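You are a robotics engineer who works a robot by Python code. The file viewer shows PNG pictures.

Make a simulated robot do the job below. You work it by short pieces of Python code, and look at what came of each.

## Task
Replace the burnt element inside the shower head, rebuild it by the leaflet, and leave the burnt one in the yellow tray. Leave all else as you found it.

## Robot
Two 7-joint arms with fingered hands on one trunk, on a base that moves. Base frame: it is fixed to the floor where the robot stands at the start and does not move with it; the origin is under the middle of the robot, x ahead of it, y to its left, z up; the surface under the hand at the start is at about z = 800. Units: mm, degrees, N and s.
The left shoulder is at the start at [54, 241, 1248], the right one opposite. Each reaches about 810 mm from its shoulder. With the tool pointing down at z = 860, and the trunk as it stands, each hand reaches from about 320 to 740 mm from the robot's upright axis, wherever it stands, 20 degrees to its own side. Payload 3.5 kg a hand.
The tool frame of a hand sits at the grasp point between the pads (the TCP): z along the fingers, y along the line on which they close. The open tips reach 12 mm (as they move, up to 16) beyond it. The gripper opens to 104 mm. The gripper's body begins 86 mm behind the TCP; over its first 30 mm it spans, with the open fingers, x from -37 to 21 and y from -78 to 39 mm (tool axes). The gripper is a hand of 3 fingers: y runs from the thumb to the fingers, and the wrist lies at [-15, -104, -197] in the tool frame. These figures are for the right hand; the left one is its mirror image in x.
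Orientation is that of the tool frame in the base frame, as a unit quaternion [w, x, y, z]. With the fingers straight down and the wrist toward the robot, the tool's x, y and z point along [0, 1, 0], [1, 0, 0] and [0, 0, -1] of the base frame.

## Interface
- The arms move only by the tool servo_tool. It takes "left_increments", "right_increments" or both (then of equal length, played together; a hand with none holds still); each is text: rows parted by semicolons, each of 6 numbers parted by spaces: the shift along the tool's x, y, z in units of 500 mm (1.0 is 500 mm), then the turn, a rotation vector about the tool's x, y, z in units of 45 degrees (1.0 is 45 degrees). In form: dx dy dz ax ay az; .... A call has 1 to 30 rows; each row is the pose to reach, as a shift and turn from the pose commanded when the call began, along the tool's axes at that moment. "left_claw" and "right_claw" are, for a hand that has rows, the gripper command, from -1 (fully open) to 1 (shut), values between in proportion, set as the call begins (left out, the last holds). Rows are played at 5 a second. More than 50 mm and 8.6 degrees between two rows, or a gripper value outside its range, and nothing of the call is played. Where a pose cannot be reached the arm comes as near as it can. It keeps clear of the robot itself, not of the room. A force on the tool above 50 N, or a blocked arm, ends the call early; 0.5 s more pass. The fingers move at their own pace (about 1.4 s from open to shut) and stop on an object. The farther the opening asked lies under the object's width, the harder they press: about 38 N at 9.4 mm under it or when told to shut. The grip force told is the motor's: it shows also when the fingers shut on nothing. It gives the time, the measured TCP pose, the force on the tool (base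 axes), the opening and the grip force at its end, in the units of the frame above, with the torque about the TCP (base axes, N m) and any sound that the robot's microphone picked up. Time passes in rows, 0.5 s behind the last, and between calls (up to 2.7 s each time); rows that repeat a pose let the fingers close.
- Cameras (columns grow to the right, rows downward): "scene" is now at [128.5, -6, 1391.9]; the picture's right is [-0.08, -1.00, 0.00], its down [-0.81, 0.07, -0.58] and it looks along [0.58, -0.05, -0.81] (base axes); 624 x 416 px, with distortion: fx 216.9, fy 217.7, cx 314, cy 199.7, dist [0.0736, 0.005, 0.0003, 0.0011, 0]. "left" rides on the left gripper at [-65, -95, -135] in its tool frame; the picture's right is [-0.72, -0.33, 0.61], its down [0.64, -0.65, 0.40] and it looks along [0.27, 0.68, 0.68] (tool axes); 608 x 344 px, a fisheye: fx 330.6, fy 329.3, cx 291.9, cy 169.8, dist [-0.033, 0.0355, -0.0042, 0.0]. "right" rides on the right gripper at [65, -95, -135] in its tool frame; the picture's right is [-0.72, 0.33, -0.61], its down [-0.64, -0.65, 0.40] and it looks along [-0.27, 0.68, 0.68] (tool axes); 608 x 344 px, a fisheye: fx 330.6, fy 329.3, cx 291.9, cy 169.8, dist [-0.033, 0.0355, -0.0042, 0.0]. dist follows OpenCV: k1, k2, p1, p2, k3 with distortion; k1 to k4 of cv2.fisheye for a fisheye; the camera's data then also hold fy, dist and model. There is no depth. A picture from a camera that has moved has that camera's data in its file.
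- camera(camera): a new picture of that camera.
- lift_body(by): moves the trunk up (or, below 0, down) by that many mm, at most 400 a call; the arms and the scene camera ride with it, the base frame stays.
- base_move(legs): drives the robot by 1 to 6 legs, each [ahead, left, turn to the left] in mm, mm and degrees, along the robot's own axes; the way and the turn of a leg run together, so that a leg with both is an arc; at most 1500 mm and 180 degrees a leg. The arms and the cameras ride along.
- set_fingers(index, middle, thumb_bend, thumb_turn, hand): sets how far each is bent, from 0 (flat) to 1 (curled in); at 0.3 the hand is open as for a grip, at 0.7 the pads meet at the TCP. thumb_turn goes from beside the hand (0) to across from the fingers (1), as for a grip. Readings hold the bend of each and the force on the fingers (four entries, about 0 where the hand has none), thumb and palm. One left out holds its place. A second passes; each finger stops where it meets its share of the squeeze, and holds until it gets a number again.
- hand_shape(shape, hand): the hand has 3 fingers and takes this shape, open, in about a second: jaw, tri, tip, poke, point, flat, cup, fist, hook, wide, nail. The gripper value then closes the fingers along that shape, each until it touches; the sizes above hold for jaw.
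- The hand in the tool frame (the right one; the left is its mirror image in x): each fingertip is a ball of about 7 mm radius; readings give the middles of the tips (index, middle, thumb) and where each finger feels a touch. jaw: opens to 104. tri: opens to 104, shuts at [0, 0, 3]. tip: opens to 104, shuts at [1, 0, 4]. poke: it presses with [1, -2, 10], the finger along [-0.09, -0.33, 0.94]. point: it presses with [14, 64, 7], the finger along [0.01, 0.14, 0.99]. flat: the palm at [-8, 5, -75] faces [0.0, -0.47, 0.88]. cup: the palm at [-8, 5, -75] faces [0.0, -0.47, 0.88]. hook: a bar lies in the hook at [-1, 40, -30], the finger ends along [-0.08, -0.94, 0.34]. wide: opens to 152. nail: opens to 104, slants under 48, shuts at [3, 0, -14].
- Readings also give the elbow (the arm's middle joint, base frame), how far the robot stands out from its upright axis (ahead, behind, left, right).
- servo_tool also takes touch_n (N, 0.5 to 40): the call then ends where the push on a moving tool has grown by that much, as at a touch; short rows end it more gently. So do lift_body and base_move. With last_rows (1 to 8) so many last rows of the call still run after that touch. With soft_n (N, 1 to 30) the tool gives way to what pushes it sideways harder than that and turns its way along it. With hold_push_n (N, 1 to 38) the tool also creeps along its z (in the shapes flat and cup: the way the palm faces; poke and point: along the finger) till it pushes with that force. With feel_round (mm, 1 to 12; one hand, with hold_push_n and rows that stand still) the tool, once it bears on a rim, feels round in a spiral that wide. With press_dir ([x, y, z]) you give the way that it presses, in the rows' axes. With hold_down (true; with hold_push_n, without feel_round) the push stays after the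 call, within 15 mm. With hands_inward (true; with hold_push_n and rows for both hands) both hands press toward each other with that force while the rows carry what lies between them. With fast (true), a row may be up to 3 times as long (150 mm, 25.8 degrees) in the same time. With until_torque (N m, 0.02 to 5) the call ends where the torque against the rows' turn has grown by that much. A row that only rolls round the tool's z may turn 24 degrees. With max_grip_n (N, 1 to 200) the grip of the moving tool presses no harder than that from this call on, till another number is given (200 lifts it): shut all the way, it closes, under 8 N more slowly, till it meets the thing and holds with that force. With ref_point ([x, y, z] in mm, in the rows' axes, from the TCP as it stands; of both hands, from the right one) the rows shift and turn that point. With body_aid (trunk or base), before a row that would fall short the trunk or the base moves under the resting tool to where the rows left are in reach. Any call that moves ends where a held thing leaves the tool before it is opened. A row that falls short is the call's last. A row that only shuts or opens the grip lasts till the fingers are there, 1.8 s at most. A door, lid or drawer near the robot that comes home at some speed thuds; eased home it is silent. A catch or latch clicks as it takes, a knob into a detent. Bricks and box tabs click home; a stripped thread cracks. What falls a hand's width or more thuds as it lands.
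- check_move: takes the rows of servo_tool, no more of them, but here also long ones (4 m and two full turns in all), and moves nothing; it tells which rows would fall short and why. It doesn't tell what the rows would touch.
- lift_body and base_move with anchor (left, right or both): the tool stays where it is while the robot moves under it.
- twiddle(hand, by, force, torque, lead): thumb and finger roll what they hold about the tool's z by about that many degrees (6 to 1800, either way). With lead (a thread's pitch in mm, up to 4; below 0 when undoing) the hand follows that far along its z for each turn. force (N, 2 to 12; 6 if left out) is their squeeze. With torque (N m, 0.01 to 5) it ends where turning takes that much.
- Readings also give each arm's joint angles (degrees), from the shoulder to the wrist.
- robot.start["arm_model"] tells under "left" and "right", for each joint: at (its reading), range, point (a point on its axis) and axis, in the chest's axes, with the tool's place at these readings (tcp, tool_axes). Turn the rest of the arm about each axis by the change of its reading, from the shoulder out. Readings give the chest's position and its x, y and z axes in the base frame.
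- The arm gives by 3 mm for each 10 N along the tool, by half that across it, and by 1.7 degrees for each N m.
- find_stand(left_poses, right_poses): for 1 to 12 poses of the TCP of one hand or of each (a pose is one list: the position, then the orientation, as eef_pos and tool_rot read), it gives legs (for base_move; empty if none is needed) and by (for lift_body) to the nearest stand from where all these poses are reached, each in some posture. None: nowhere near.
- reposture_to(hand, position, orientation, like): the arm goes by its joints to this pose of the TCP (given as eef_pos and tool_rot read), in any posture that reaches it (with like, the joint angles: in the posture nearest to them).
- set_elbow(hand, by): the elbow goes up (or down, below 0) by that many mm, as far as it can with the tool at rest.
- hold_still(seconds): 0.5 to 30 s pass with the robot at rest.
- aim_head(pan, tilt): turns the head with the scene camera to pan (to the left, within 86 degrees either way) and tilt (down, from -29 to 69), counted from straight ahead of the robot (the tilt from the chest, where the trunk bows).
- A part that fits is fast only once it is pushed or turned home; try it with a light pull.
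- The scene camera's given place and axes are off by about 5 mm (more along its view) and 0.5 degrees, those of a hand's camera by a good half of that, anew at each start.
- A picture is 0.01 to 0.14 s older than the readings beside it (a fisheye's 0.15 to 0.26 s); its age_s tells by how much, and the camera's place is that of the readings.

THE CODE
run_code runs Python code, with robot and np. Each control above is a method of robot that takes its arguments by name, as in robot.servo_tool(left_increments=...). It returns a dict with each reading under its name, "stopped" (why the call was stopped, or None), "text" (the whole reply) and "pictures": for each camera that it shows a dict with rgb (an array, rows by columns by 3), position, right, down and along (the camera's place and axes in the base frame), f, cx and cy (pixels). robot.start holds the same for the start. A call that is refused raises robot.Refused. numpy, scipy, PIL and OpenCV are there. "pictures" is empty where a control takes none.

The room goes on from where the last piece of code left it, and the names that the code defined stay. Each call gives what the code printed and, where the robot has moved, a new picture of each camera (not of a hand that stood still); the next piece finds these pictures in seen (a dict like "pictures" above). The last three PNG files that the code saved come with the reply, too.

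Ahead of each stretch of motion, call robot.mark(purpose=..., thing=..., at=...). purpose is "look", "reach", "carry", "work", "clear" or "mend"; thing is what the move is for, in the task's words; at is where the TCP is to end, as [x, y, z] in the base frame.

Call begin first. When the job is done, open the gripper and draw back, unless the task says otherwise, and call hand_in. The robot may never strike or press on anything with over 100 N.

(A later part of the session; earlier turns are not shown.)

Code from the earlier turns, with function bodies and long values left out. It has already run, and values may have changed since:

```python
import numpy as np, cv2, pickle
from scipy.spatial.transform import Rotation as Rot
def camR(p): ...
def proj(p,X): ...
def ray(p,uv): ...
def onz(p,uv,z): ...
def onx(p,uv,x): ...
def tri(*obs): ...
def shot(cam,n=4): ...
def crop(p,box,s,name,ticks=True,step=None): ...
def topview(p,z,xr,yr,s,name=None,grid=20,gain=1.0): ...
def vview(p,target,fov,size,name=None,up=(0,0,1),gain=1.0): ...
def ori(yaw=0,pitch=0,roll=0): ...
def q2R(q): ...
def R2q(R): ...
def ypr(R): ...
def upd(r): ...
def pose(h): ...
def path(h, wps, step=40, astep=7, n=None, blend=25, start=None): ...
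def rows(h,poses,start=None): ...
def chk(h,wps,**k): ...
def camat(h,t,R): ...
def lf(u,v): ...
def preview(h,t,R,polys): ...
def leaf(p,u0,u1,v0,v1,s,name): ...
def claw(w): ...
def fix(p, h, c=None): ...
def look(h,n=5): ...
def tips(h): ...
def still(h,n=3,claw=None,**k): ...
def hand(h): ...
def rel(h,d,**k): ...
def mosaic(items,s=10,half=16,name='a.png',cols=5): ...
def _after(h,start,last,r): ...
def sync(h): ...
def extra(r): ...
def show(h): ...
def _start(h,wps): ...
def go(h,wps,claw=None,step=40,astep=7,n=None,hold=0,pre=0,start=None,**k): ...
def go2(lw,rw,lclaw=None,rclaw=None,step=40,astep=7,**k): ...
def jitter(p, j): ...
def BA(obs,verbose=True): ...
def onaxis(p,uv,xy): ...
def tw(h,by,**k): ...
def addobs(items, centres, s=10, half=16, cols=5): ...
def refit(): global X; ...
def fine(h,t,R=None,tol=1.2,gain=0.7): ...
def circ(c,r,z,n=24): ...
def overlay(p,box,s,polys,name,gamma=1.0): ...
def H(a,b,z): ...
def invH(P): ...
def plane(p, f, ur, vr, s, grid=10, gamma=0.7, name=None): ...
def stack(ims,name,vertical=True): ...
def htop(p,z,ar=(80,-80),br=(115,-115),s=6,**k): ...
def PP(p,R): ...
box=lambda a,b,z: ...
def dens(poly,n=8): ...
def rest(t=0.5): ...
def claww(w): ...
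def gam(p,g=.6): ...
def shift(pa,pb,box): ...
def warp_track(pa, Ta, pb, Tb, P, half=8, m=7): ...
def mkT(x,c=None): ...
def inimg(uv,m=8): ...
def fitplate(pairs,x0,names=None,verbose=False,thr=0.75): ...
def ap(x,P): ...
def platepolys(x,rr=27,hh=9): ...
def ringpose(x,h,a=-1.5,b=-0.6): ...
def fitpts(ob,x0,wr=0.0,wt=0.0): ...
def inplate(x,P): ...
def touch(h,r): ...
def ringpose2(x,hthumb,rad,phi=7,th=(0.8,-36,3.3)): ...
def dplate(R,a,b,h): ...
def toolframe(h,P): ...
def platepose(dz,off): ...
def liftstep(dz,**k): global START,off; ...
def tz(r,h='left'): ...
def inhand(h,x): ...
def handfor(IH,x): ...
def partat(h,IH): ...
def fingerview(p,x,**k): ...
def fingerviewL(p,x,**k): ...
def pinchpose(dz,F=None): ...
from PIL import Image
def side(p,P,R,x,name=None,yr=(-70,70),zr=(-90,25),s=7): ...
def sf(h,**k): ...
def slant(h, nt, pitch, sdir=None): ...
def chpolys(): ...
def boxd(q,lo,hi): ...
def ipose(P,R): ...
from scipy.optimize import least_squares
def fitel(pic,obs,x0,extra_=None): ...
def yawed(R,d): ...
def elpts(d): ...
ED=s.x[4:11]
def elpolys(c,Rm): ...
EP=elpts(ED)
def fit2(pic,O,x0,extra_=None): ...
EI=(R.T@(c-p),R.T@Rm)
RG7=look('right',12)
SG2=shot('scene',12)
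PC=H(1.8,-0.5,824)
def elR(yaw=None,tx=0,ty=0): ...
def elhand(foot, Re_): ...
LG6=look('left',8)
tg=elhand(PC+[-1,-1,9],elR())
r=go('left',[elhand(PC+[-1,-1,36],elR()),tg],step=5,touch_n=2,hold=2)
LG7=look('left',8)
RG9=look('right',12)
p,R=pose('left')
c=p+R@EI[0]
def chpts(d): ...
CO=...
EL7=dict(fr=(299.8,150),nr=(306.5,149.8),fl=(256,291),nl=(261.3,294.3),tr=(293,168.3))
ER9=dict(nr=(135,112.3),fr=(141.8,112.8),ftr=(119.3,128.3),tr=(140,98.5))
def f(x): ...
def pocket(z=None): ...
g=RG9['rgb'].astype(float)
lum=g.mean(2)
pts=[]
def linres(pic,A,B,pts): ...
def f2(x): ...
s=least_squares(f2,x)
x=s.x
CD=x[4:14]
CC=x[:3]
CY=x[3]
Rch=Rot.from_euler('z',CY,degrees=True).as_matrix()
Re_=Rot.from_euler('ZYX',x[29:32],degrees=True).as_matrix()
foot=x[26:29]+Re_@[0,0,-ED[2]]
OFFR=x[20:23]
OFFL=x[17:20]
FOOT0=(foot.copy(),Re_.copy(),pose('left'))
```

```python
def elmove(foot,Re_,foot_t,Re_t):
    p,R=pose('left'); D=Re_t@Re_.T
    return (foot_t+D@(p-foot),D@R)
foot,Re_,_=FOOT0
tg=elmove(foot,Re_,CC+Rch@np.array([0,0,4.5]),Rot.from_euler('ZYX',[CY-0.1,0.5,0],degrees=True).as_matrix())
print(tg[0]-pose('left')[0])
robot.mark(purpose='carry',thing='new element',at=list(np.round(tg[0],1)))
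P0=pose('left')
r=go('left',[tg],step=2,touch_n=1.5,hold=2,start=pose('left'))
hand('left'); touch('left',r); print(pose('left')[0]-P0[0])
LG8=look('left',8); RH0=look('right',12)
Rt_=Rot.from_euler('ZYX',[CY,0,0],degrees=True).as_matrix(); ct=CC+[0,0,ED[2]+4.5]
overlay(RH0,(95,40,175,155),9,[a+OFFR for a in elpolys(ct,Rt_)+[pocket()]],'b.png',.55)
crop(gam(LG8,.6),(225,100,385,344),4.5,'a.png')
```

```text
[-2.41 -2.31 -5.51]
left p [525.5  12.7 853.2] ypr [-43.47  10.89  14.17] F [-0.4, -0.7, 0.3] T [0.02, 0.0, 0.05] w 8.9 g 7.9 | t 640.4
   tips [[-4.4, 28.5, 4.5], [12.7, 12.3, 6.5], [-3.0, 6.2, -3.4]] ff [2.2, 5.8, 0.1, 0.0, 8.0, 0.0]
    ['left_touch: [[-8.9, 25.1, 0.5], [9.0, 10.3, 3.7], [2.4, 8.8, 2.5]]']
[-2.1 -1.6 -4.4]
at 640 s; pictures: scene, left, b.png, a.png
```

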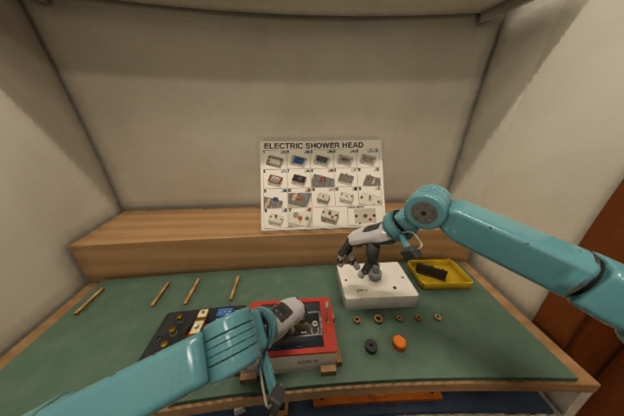

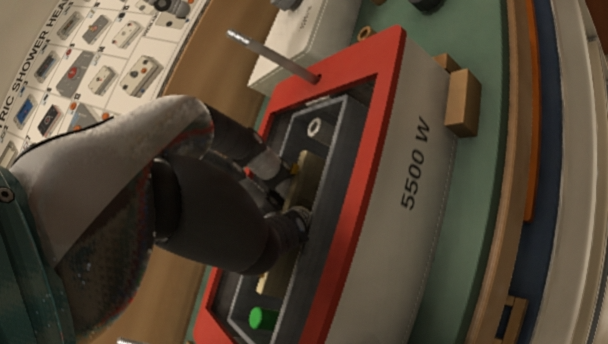

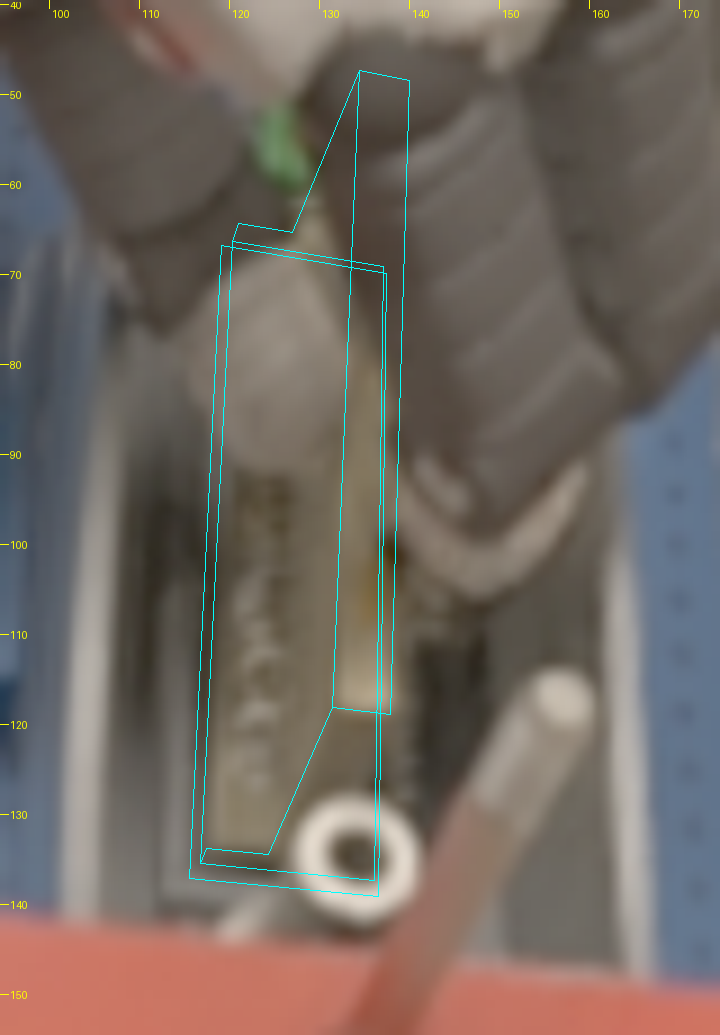

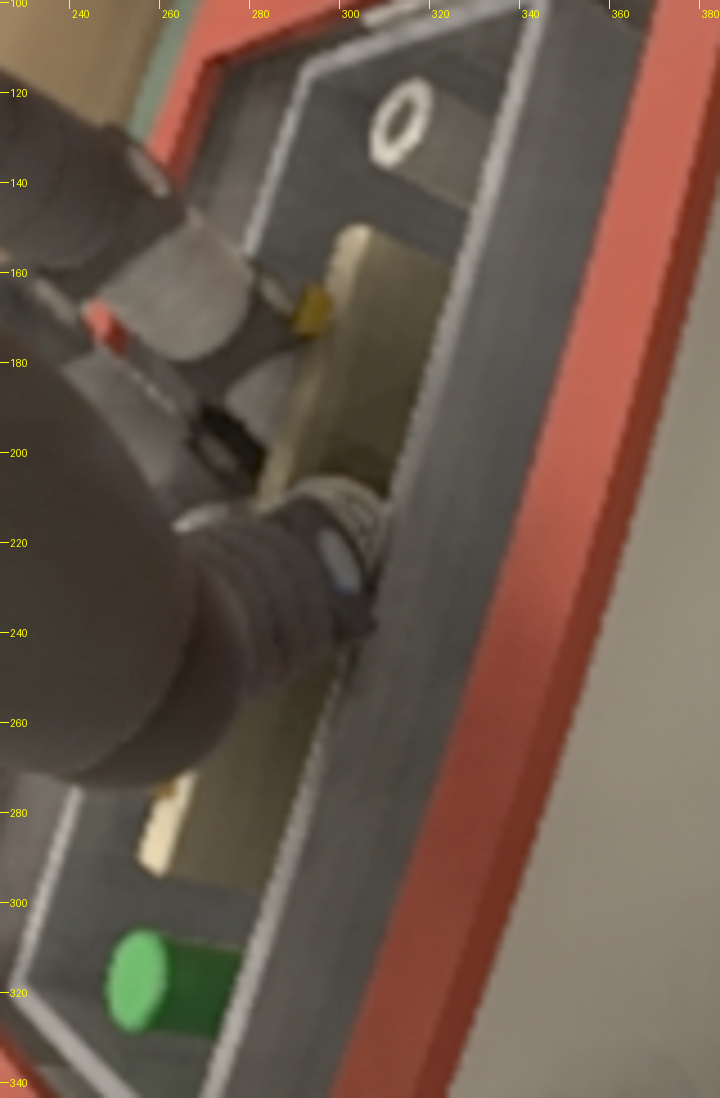

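```python
P1=pose('left')
robot.mark(purpose='carry',thing='new element',at=list(np.round(P1[0]+[0,0,-5.5],1)))
r=go('left',[(P1[0]+[-0.3,-0.3,-7.5],P1[1])],step=1.5,touch_n=3,hold=1,start=P1)
hand('left'); touch('left',r); print(pose('left')[0]-P1[0])
r=rest(0.5); show('left'); hand('left'); touch('left',r)
LG9=look('left',8); RH1=look('right',12)
overlay(RH1,(95,40,175,155),9,[a+OFFR for a in elpolys(CC+[0,0,ED[2]],Rt_)+[pocket()]],'b.png',.55)
crop(gam(LG9,.6),(225,100,385,344),4.5,'a.png')
```

```text
left p [526.4  12.1 852.4] ypr [-43.47  10.89  14.17] F [0.4, 0.9, 2.3] T [0.01, 0.05, 0.0] w 9.5 g 5.5 | t 641.5
   >> stopped in row 3 (left hand): the force on the tool changed by as much as was asked; the commanded pose now lies on the row's line, as far along as the tool got
   tips [[-6.2, 30.5, 4.7], [12.7, 12.3, 6.5], [-3.7, 7.3, -3.0]] ff [1.6, 3.2, 0.0, 0.0, 6.6, 0.0]
    ['left_touch: [[-8.7, 26.0, 2.0], [8.5, 9.9, 4.3], [1.2, 9.4, 3.4]]']
[ 0.9 -0.6 -0.8]
left p [526.5  12.1 852.6] ypr [-43.47  10.89  14.17] F [0.7, -0.2, 1.7] T [-0.01, 0.02, 0.02] w 8.4 g 5.7 | t 642.0
   tips [[-6.9, 30.1, 3.8], [13.4, 13.1, 4.7], [-5.7, 8.6, -3.1]] ff [2.3, 2.6, 0.0, 0.0, 6.1, 0.1]
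    ['left_touch: [[-9.8, 26.7, 1.8], [9.0, 8.5, 3.6], [-0.9, 10.3, 2.3]]']
at 642 s; pictures: scene, b.png, a.png
```

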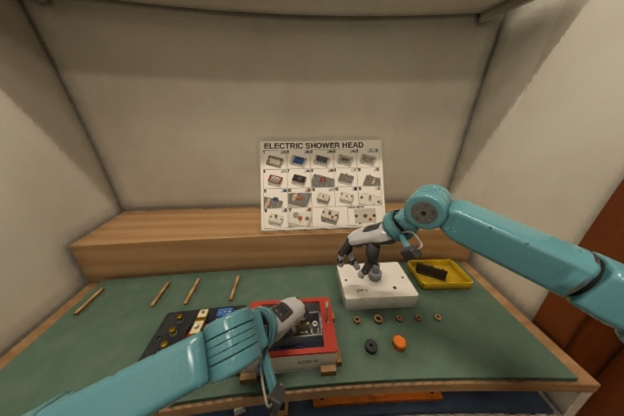

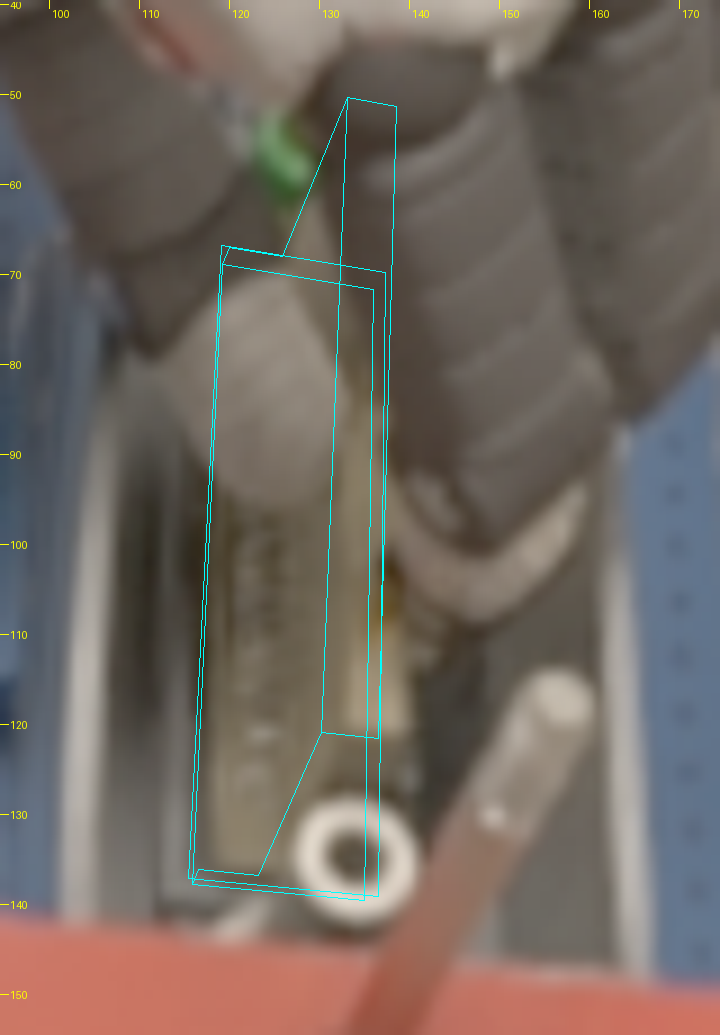

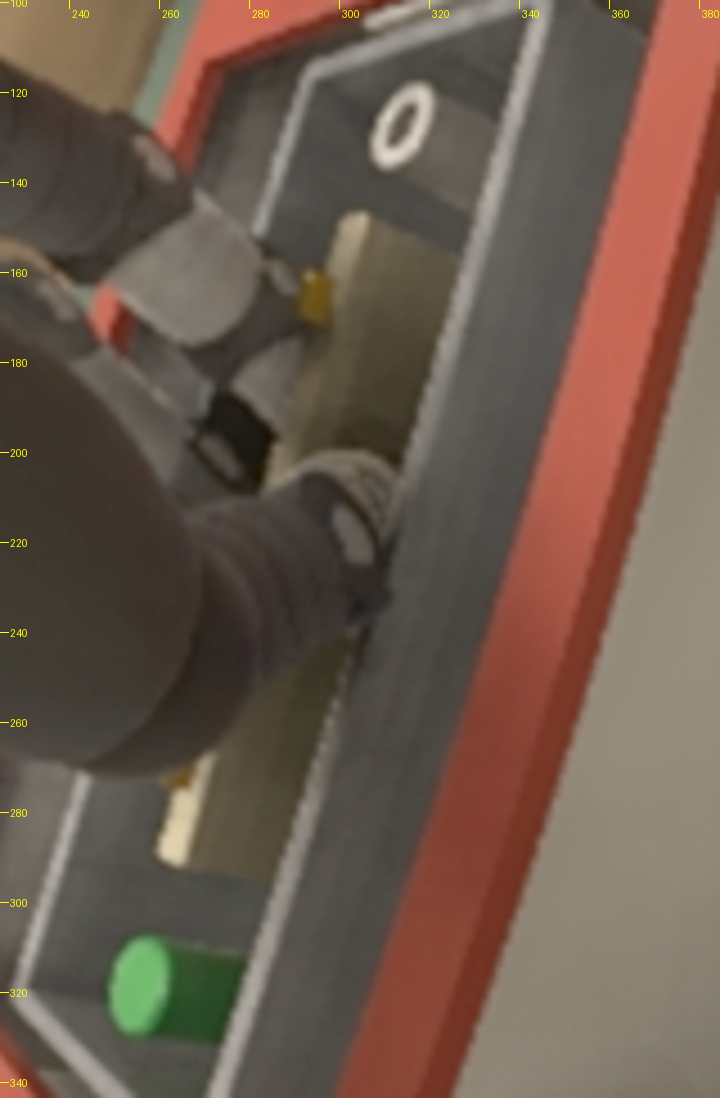

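```python
def edgepts(pic,vs,u0,u1,sign=1):
    lum=pic['rgb'].astype(float)[...,0]; out=[]
    for v in vs:
        pr_=lum[v-1:v+2,u0:u1].mean(0); d=sign*np.diff(pr_); i=int(np.argmax(d))
        sub=0.5*(d[i-1]-d[i+1])/(d[i-1]-2*d[i]+d[i+1]) if 0<i<len(d)-1 else 0
        out.append((u0+i+.5+sub,v))
    return np.array(out)
def relfit(Lp,LC,LE_,Rp,RE__,pts,x0=None):
    P=chpts(CD)
    def f(x):
        Re_=Rot.from_euler('ZYX',x[3:6],degrees=True).as_matrix(); c=x[:3]; oL=x[6:9]; out=[]
        for k,uv in LC.items(): out.append(proj(Lp,CC+oL+Rch@np.array(P[k]))-uv)
        for k,uv in LE_.items(): out.append(proj(Lp,c+oL+Re_@np.array(EP[k]))-uv)
        for k,uv in RE__.items(): out.append(1.5*(proj(Rp,c+OFFR+Re_@np.array(EP[k]))-uv))
        out.append(1.2*linres(Rp,c+OFFR+Re_@np.array(EP['ftr']),c+OFFR+Re_@np.array(EP['ftl']),pts))
        return np.concatenate(out+[(oL-OFFL)*.3])
    s=least_squares(f,np.r_[CC+[0,0,36],CY,0,0,OFFL]); x=s.x
    Re_=Rot.from_euler('ZYX',x[3:6],degrees=True).as_matrix(); foot=x[:3]+Re_@[0,0,-ED[2]]
    print('angles',x[3:6]-[CY,0,0],'foot',Rch.T@(foot-CC),'res',np.abs(s.fun).max())
    for q in elpolys(x[:3],Re_)[1][:4]: print('   ',Rch.T@(q-CC))
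    return x[:3],Re_,foot,x[6:9]
pts0=edgepts(RH0,range(112,133,4),116,121); pts1=edgepts(RH1,range(112,135,4),116,121); print(pts0.T,pts1.T)
relfit(LG8,dict(T=(313.5,126.7),P=(255.2,317.3),FR=(292.5,115),FL=(228.5,317.5)),EL7,RH0,dict(nr=(131.7,117.5),fr=(138.3,118),ftr=(117.7,133.3)),pts0)
c,Re_,foot,oL=relfit(LG9,dict(T=(314,127.5),P=(255.5,318.3),FR=(293,115.5),FL=(228.7,318.5)),dict(fr=(300.7,146.5),nr=(306.7,146.5),fl=(259.7,289),nl=(265.3,292),tr=(295,165.3)),RH1,dict(nr=(132.8,120.7),fr=(139.7,121.2),ftr=(118.3,135.5),tr=(137.5,106)),pts1)
ims=[]
for pic in (RG7,RH0,RH1):
    crop(gam(pic,.5),(105,95,150,150),14,'t.png'); ims.append(Image.open('t.png').copy())
stack(ims,'a.png',vertical=False)
overlay(RH1,(95,40,175,155),9,[a+OFFR for a in elpolys(c,Re_)+[pocket()]],'b.png',.55)
```

```text
[[118.6  118.36 118.28 118.28 118.07 117.91]
 [112.   116.   120.   124.   128.   132.  ]] [[117.91 117.74 117.97 118.15 118.16 118.4 ]
 [112.   116.   120.   124.   128.   132.  ]]
angles [-0.27 -0.64 -0.02] foot [0.71 0.71 4.45] res 1.3168530452344385
    [ -9.18 -41.49   4.36]
    [ 10.2  -41.58   4.57]
    [10.6  42.91  4.55]
    [-8.77 43.    4.33]
angles [ 1.96  1.48 -0.21] foot [-0.69 -1.95  4.29] res 1.600652723603332
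    [ -8.92 -44.5    4.7 ]
    [ 10.43 -43.84   4.2 ]
    [ 7.54 40.6   3.88]
    [-11.82  39.94   4.39]
at 642 s; pictures: t.png, a.png, b.png
```

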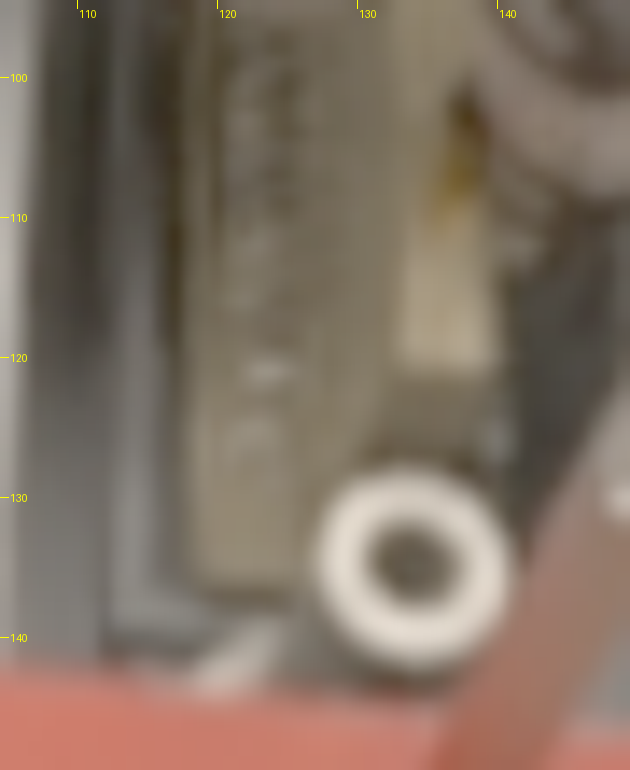

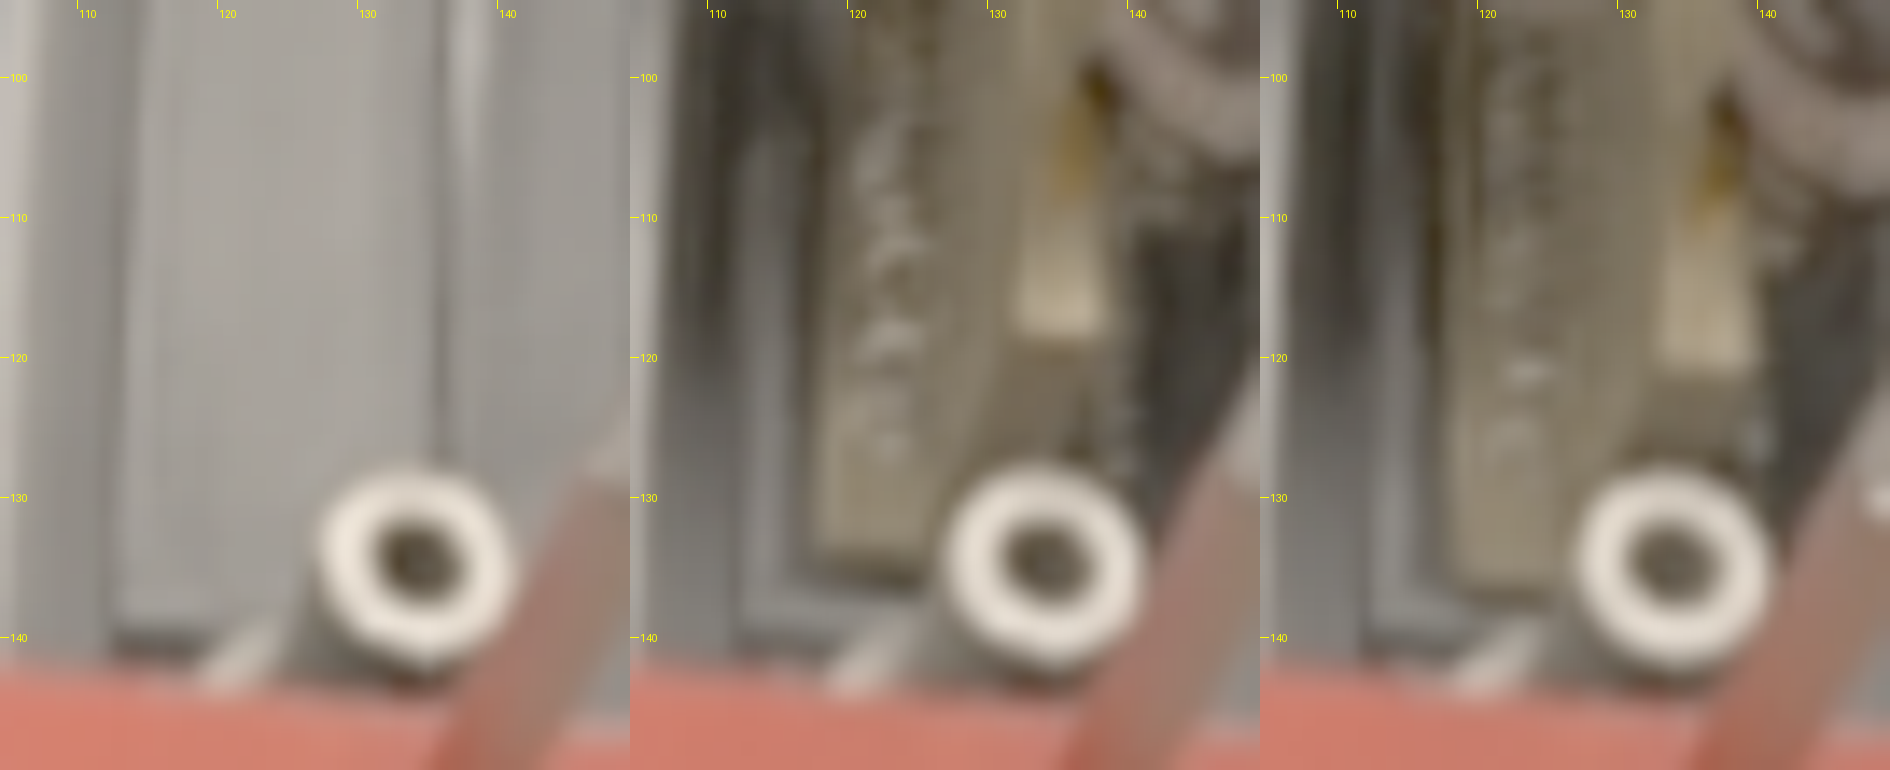

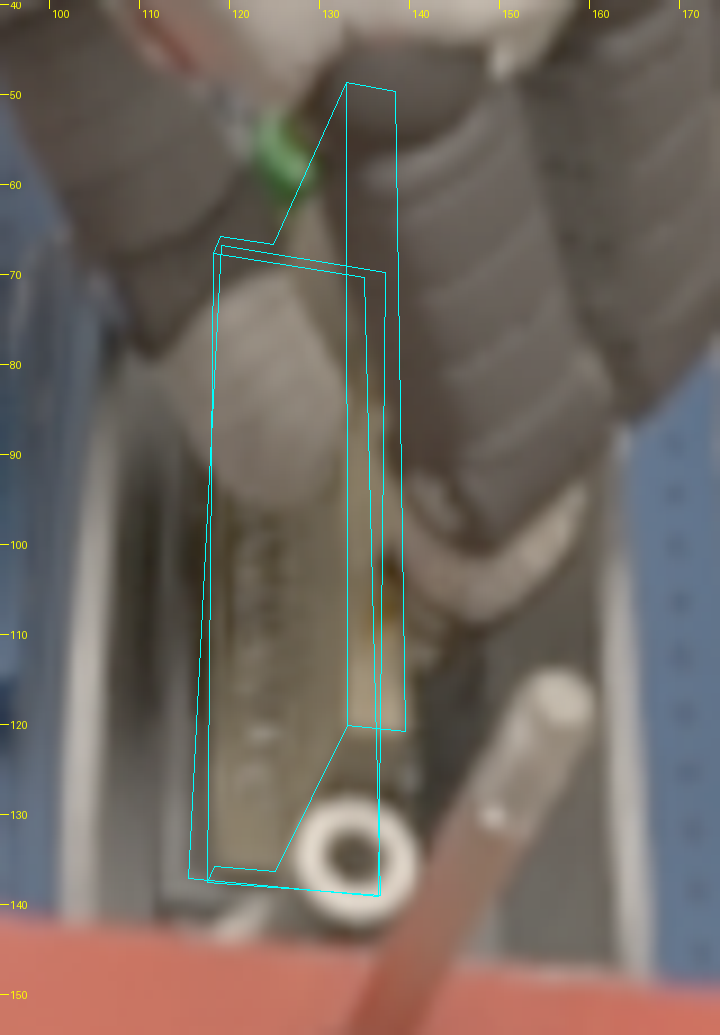

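```python
P2=pose('left'); piv=CC+Rch@np.array([0,-18,4])
def about(P,piv,Rd,d=(0,0,0)): return (piv+Rd@(P[0]-piv)+np.array(d,float),Rd@P[1])
Rz=Rot.from_euler('z',-2.4,degrees=True).as_matrix()
wa=about(P2,piv,Rz); wb=about(P2,piv,Rz,Rch@np.array([0,2.8,0]))
ps=path('left',[wa],n=4,start=P2)+path('left',[wb],n=4,start=wa)+[wb]*3
pd=P2[1].T@np.array([0,0,-1.])
robot.mark(purpose='work',thing='new element',at=list(np.round(wb[0]+[0,0,-4],1)))
r=upd(robot.servo_tool(left_increments=rows('left',ps,P2),hold_push_n=2.5,press_dir=[float(v) for v in pd])); sync('left'); show('left'); extra(r)
hand('left'); touch('left',r); print(pose('left')[0]-P2[0])
LH0=look('left',8); RH2=look('right',12)
overlay(RH2,(95,40,175,155),9,[a+OFFR for a in elpolys(CC+[0,0,ED[2]],Rt_)+[pocket()]],'b.png',.55)
crop(gam(LH0,.6),(225,100,385,344),4.5,'a.png')
```

```text
left p [525.6  15.3 851.9] ypr [-45.6   10.7   13.96] F [0.4, -0.7, 1.5] T [0.03, 0.01, 0.02] w 8.3 g 7.2 | t 644.4
   tips [[-6.9, 30.1, 3.8], [13.4, 13.1, 4.7], [-5.7, 8.6, -3.1]] ff [2.5, 2.8, 0.0, 0.0, 8.3, 0.0]
    ['left_touch: [[-9.5, 27.2, 2.2], [9.3, 8.9, 3.8], [-0.5, 9.8, 2.4]]']
[-0.9  3.2 -0.7]
at 644 s; pictures: scene, left, b.png, a.png
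```

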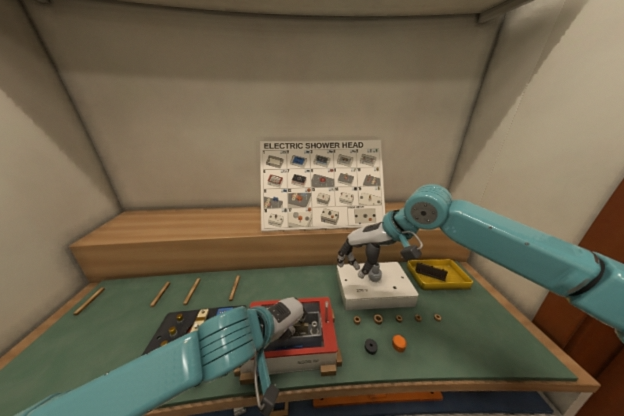

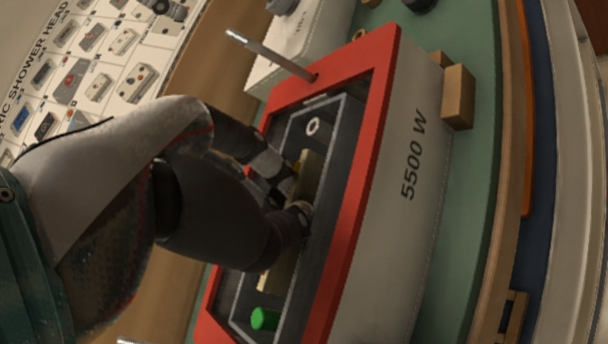

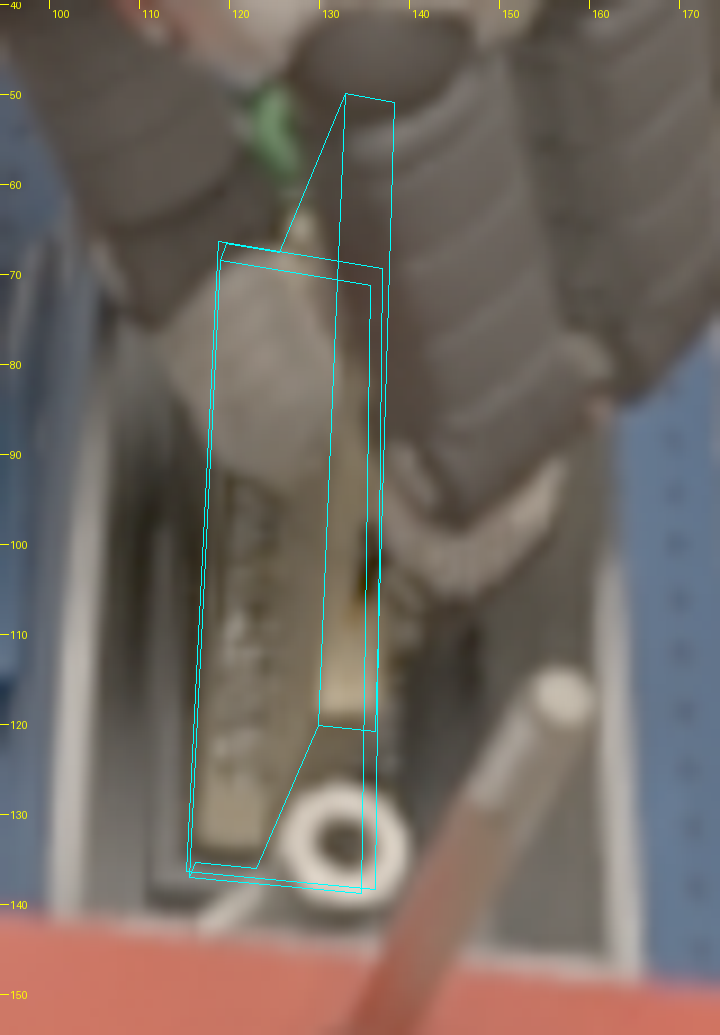

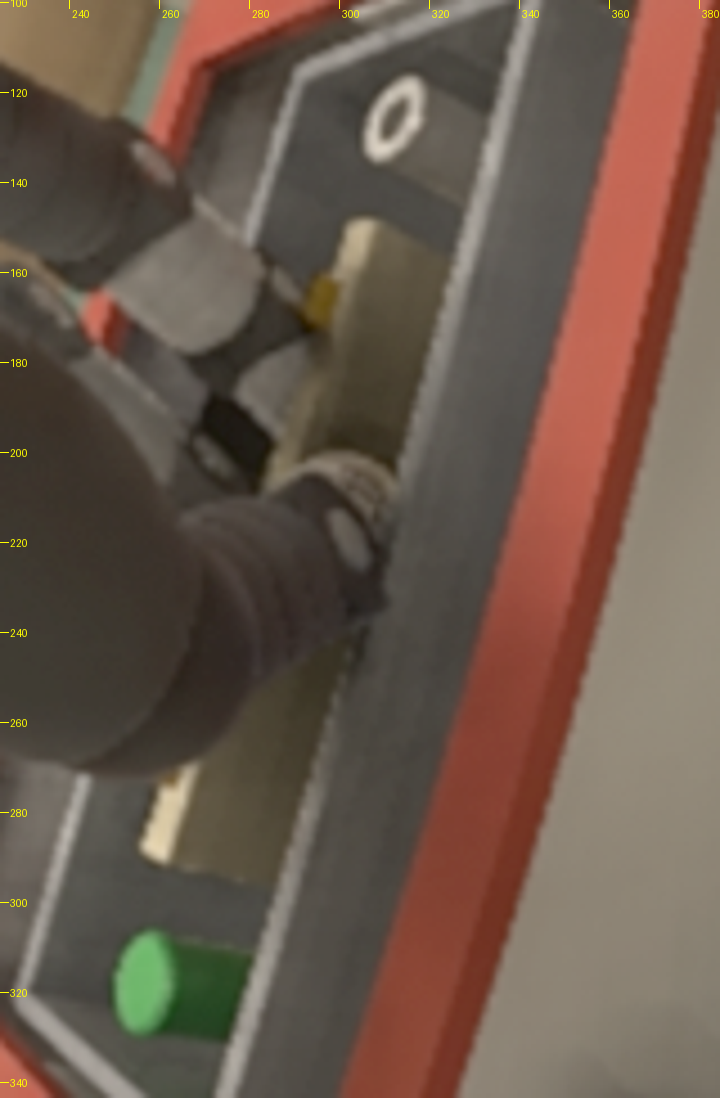

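```python
def relfit2(Lp,LC,LE_,Rp,RC,RE__,pts,rim=None):
    P=chpts(CD)
    def f(x):
        Re_=Rot.from_euler('ZYX',x[3:6],degrees=True).as_matrix(); c=x[:3]; oL=x[6:9]; out=[]
        C=CC+[x[9],x[10],0]; Rc=Rot.from_euler('z',x[11],degrees=True).as_matrix()
        for k,uv in LC.items(): out.append(proj(Lp,C+oL+Rc@np.array(P[k]))-uv)
        for k,uv in RC.items(): out.append(2*(proj(Rp,C+OFFR+Rc@np.array(P[k]))-uv))
        for k,uv in LE_.items(): out.append(proj(Lp,c+oL+Re_@np.array(EP[k]))-uv)
        for k,uv in RE__.items(): out.append(1.5*(proj(Rp,c+OFFR+Re_@np.array(EP[k]))-uv))
        if pts is not None: out.append(1.2*linres(Rp,c+OFFR+Re_@np.array(EP['ftr']),c+OFFR+Re_@np.array(EP['ftl']),pts))
        if rim is not None: out.append(1.5*linres(Rp,C+OFFR+Rc@np.array(P['NR']),C+OFFR+Rc@np.array(P['NL']),rim))
        return np.concatenate(out+[(oL-OFFL)*.3])
    s=least_squares(f,np.r_[CC+[0,0,36],CY,0,0,OFFL,0,0,CY]); x=s.x
    C=CC+[x[9],x[10],0]; Rc=Rot.from_euler('z',x[11],degrees=True).as_matrix()
    Re_=Rot.from_euler('ZYX',x[3:6],degrees=True).as_matrix(); foot=x[:3]+Re_@[0,0,-ED[2]]
    print('chamber',x[9:12],'angles',x[3:6]-[x[11],0,0],'foot',Rc.T@(foot-C),'res',np.abs(s.fun).max())
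    for q in elpolys(x[:3],Re_)[1][:4]: print('   ',Rc.T@(q-C))
    return x[:3],Re_,foot,C,Rc
def ridge(pic,vs,u0,u1):
    lum=pic['rgb'].astype(float)[...,0]; out=[]
    for v in vs:
        pr_=lum[v-1:v+2,u0:u1].mean(0); w_=np.clip(pr_-(pr_.max()+np.median(pr_))/2,0,None); out.append((u0+(w_*np.arange(len(w_))).sum()/w_.sum(),v))
    return np.array(out)
pts2=edgepts(RH2,range(112,133,4),114,120); rim2=ridge(RH2,range(92,138,8),99,109); rim1=ridge(RH1,range(92,138,8),99,109); print(pts2.T,rim2.T,rim1.T)
o1=relfit2(LG9,dict(T=(314,127.5),P=(255.5,318.3),FR=(293,115.5),FL=(228.7,318.5)),dict(fr=(300.7,146.5),nr=(306.7,146.5),fl=(259.7,289),nl=(265.3,292),tr=(295,165.3)),RH1,dict(T=(134.2,134.7)),dict(nr=(132.8,120.7),fr=(139.7,121.2),ftr=(118.3,135.5),tr=(137.5,106)),pts1,rim1)
o2=relfit2(LH0,dict(T=(312.2,125.8),P=(256.8,317.7),FR=(290.3,115.3),FL=(229.3,322.5)),dict(fr=(302.5,148.3),nr=(308.5,148.3),fl=(255.7,288.5),nl=(261.5,291.5),tr=(296,166.7)),RH2,dict(T=(132.8,133.3)),dict(nr=(130,118.3),fr=(136.7,118.8),ftr=(116.5,133)),pts2,rim2)
ims=[]
for pic in (RH0,RH1,RH2):
    crop(gam(pic,.5),(98,85,150,150),12,'t.png'); ims.append(Image.open('t.png').copy())
stack(ims,'a.png',vertical=False)
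crop(gam(RH2,.5),(85,30,175,115),10,'b.png')
```

```text
[[117.88 116.86 116.9  117.19 117.05 116.82]
 [112.   116.   120.   124.   128.   132.  ]] [[104.67 103.96 103.28 102.9  102.41 102.03]
 [ 92.   100.   108.   116.   124.   132.  ]] [[105.67 104.97 104.3  103.92 103.56 103.11]
 [ 92.   100.   108.   116.   124.   132.  ]]
chamber [-0.05  0.28 -1.26] angles [ 2.29  1.49 -0.13] foot [-0.68 -2.1   4.26] res 1.5561123136013038
    [ -8.67 -44.7    4.6 ]
    [ 10.69 -43.92   4.1 ]
    [ 7.3  40.5   3.91]
    [-12.05  39.73   4.41]
chamber [-1.08  0.77 -0.95] angles [-1.41 -0.67  1.73] foot [1.96 0.48 3.49] res 0.8840975183577484
    [ -8.75 -41.5    2.11]
    [ 10.62 -41.98   2.33]
    [12.67 42.45  4.88]
    [-6.7  42.93  4.65]
at 644 s; pictures: t.png, a.png, b.png
```

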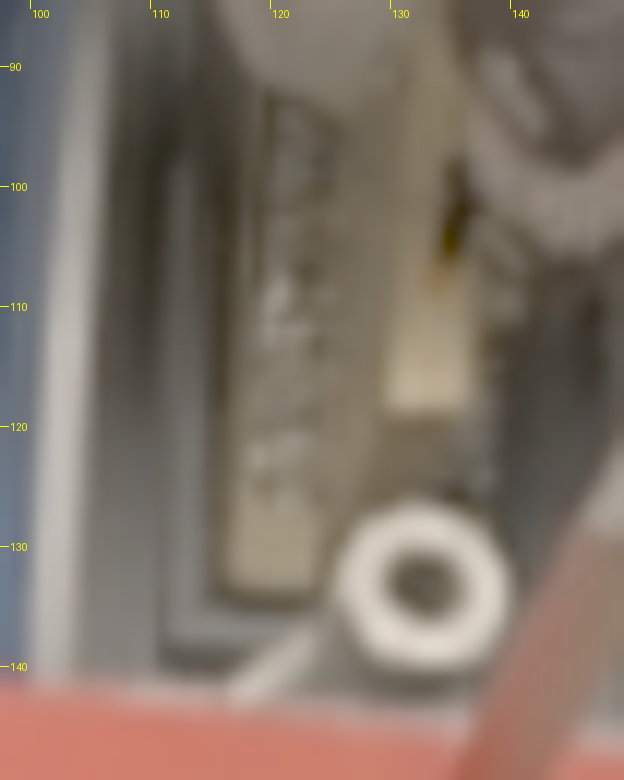

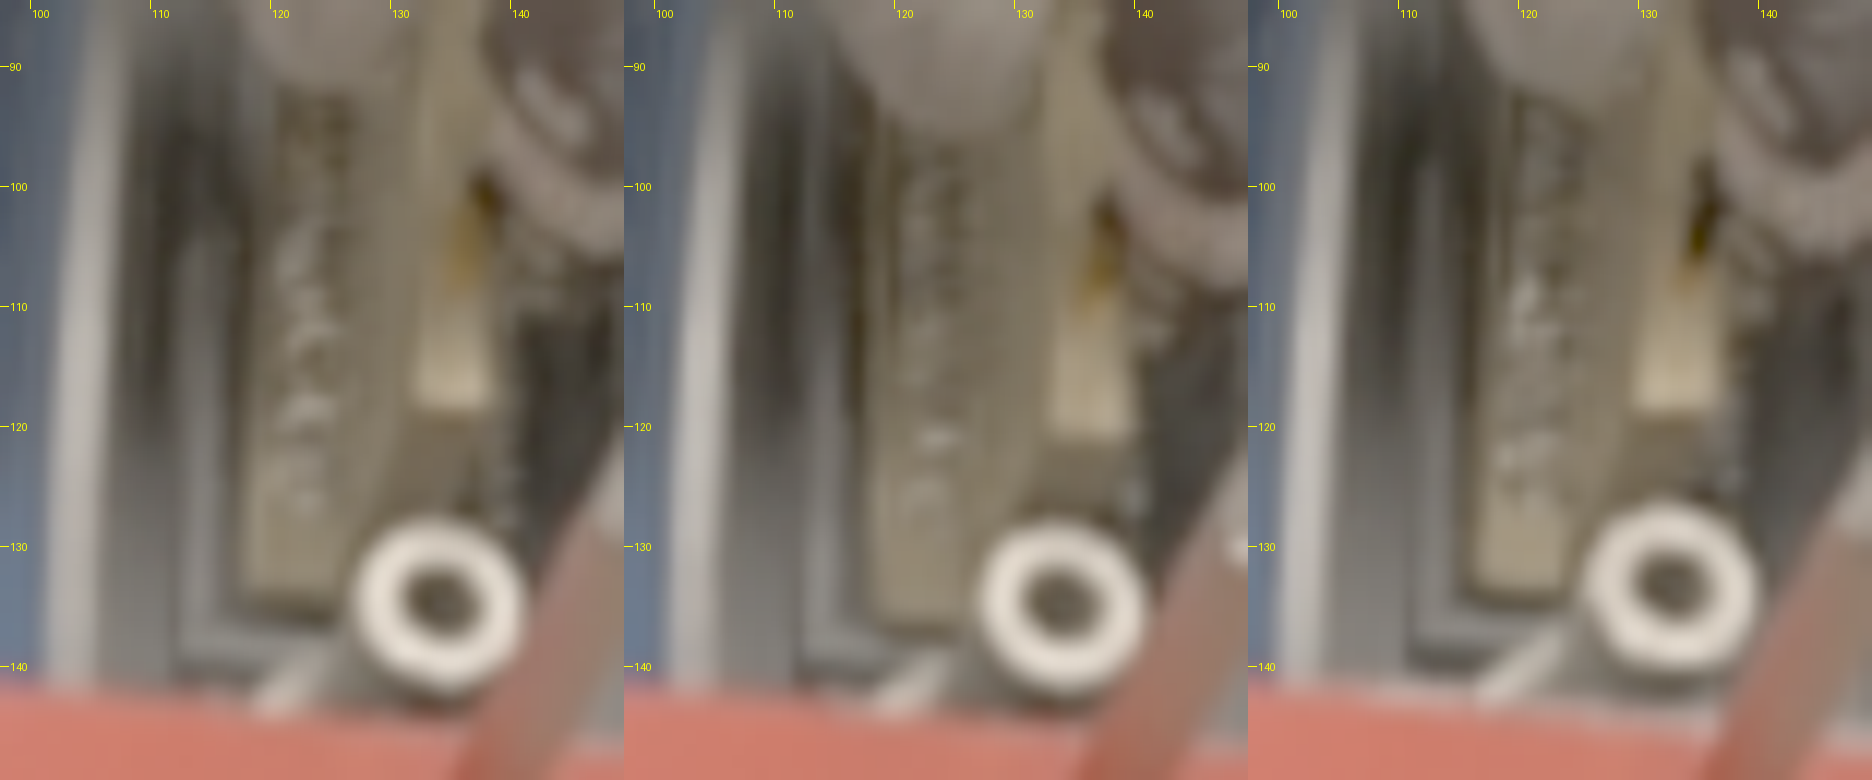

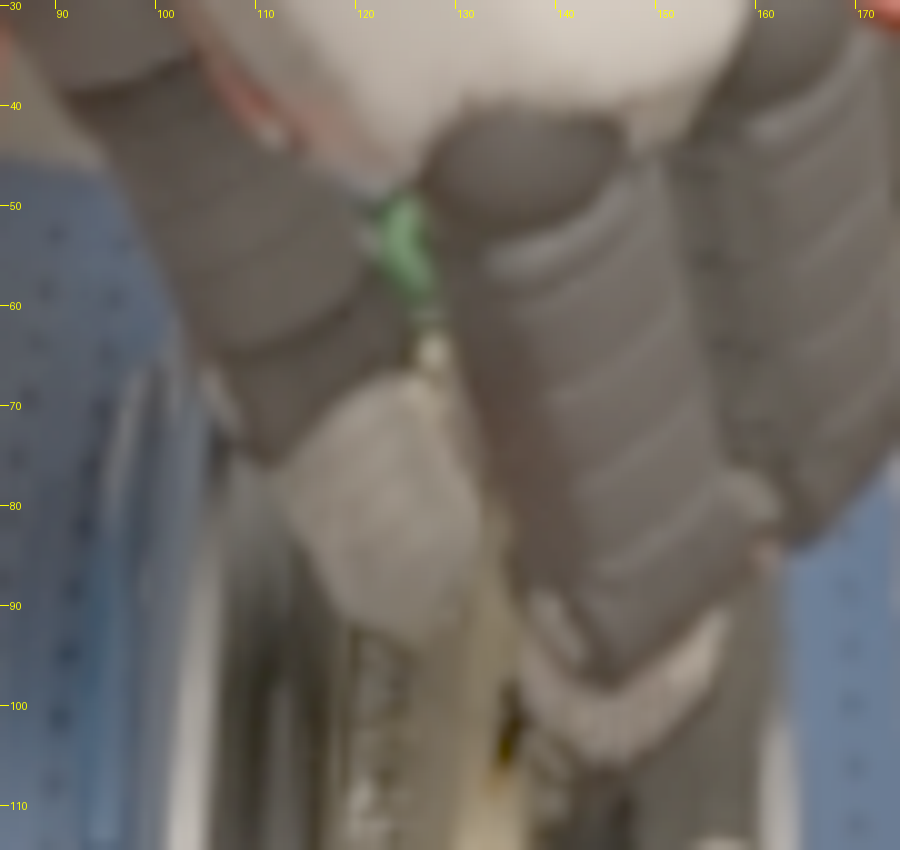

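```python
P3=pose('left'); piv=P3[0]+P3[1]@np.array([3,10,3])
Rd=Rot.from_euler('z',2.3,degrees=True).as_matrix()@Rot.from_rotvec(Rch[:,1]*np.radians(3.0)).as_matrix()
wa=about(P3,piv,Rd,Rch@np.array([0,-0.3,0]))
ps=path('left',[wa],n=5,start=P3)+[wa]*4
pd=P3[1].T@np.array([0,0,-1.])
robot.mark(purpose='work',thing='new element',at=list(np.round(wa[0]+[0,0,-3],1)))
r=upd(robot.servo_tool(left_increments=rows('left',ps,P3),hold_push_n=2.5,press_dir=[float(v) for v in pd])); sync('left'); show('left'); extra(r)
hand('left'); touch('left',r); print(pose('left')[0]-P3[0])
LH1=look('left',8); RH3=look('right',12)
overlay(RH3,(95,40,175,155),9,[a+OFFR for a in elpolys(CC+[-1,0.8,ED[2]],Rt_)],'b.png',.55)
crop(gam(LH1,.6),(225,100,385,344),4.5,'a.png')
```

```text
left p [526.4  14.9 851.1] ypr [-43.12   8.91  11.83] F [0.7, 0.0, 2.7] T [0.02, 0.05, 0.01] w 8.2 g 6.3 | t 646.4
   tips [[-6.9, 30.1, 3.8], [13.4, 13.1, 4.7], [-5.7, 8.6, -3.1]] ff [2.3, 2.9, 0.0, 0.0, 8.0, 0.0]
    ['left_touch: [[-9.6, 26.0, 2.8], [8.5, 8.8, 3.2], [-0.8, 9.9, 2.2]]']
[ 0.8 -0.4 -0.8]
at 646 s; pictures: scene, b.png, a.png
```

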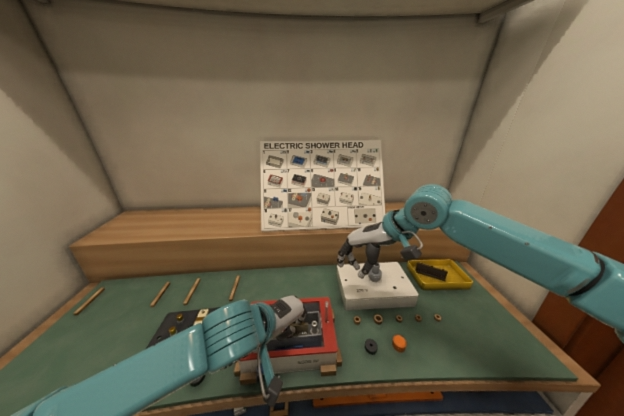

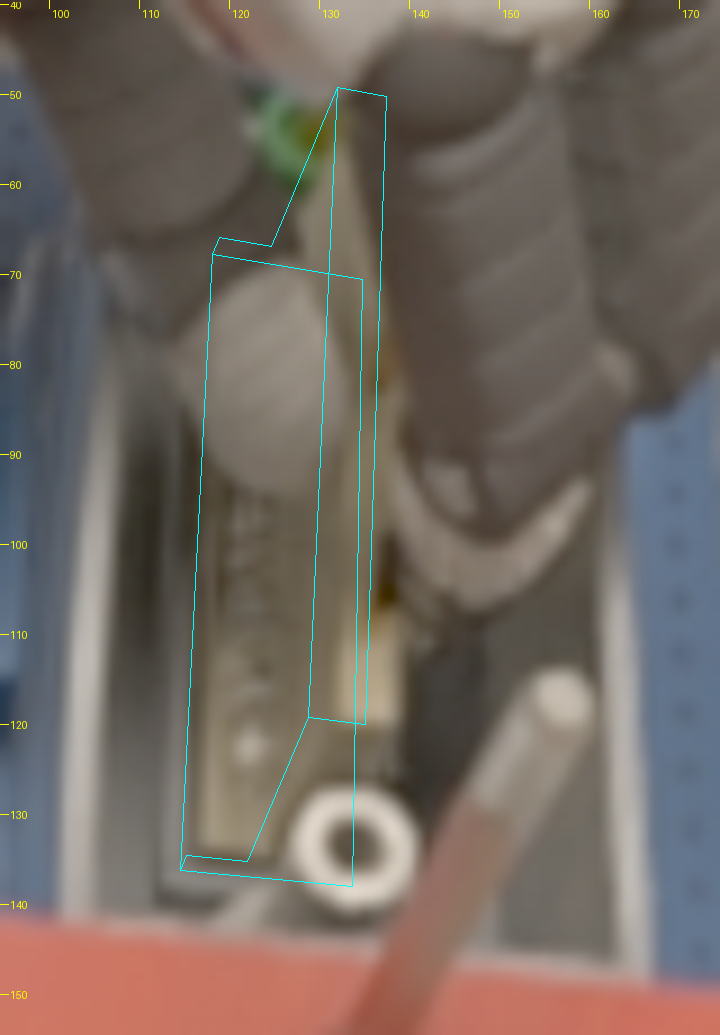

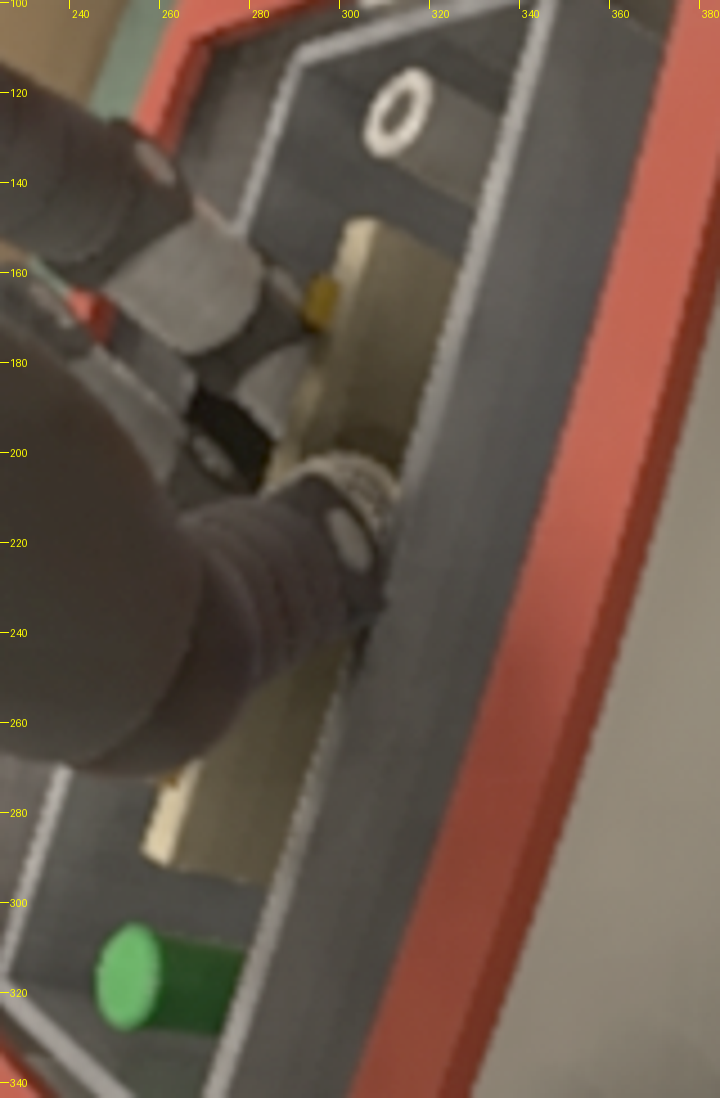

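```python
pts3=edgepts(RH3,range(112,133,4),114,120); rim3=ridge(RH3,range(92,138,8),99,109); print(pts3.T,rim3.T)
o3=relfit2(LH1,dict(T=(313,124.3),P=(253,316.3),FR=(291.3,111.5),FL=(225,318.3)),dict(fr=(302.5,148.3),nr=(308.5,148.3),fl=(256.3,288.3),nl=(262,291.7),tr=(296,166.7)),RH3,dict(T=(134,133.7)),dict(nr=(132.2,119.3),fr=(138.8,119.7),ftr=(116.7,133.5)),pts3,rim3)
crop(gam(RH3,.5),(98,70,150,150),13,'a.png')
SG3=shot('scene',12); crop(gam(SG3),(285,300,335,345),16,'b.png')
```

```text
[[117.72 117.52 117.3  117.24 117.17 116.99]
 [112.   116.   120.   124.   128.   132.  ]] [[105.74 105.01 104.3  103.92 103.47 103.05]
 [ 92.   100.   108.   116.   124.   132.  ]]
chamber [-0.07  0.44 -1.05] angles [-0.61  3.14  0.44] foot [0.55 0.11 1.94] res 0.7334035782562296
    [ -9.59 -42.03   2.15]
    [  9.75 -42.23   1.09]
    [10.69 42.25  1.73]
    [-8.66 42.46  2.8 ]
at 646 s; pictures: a.png, b.png
```

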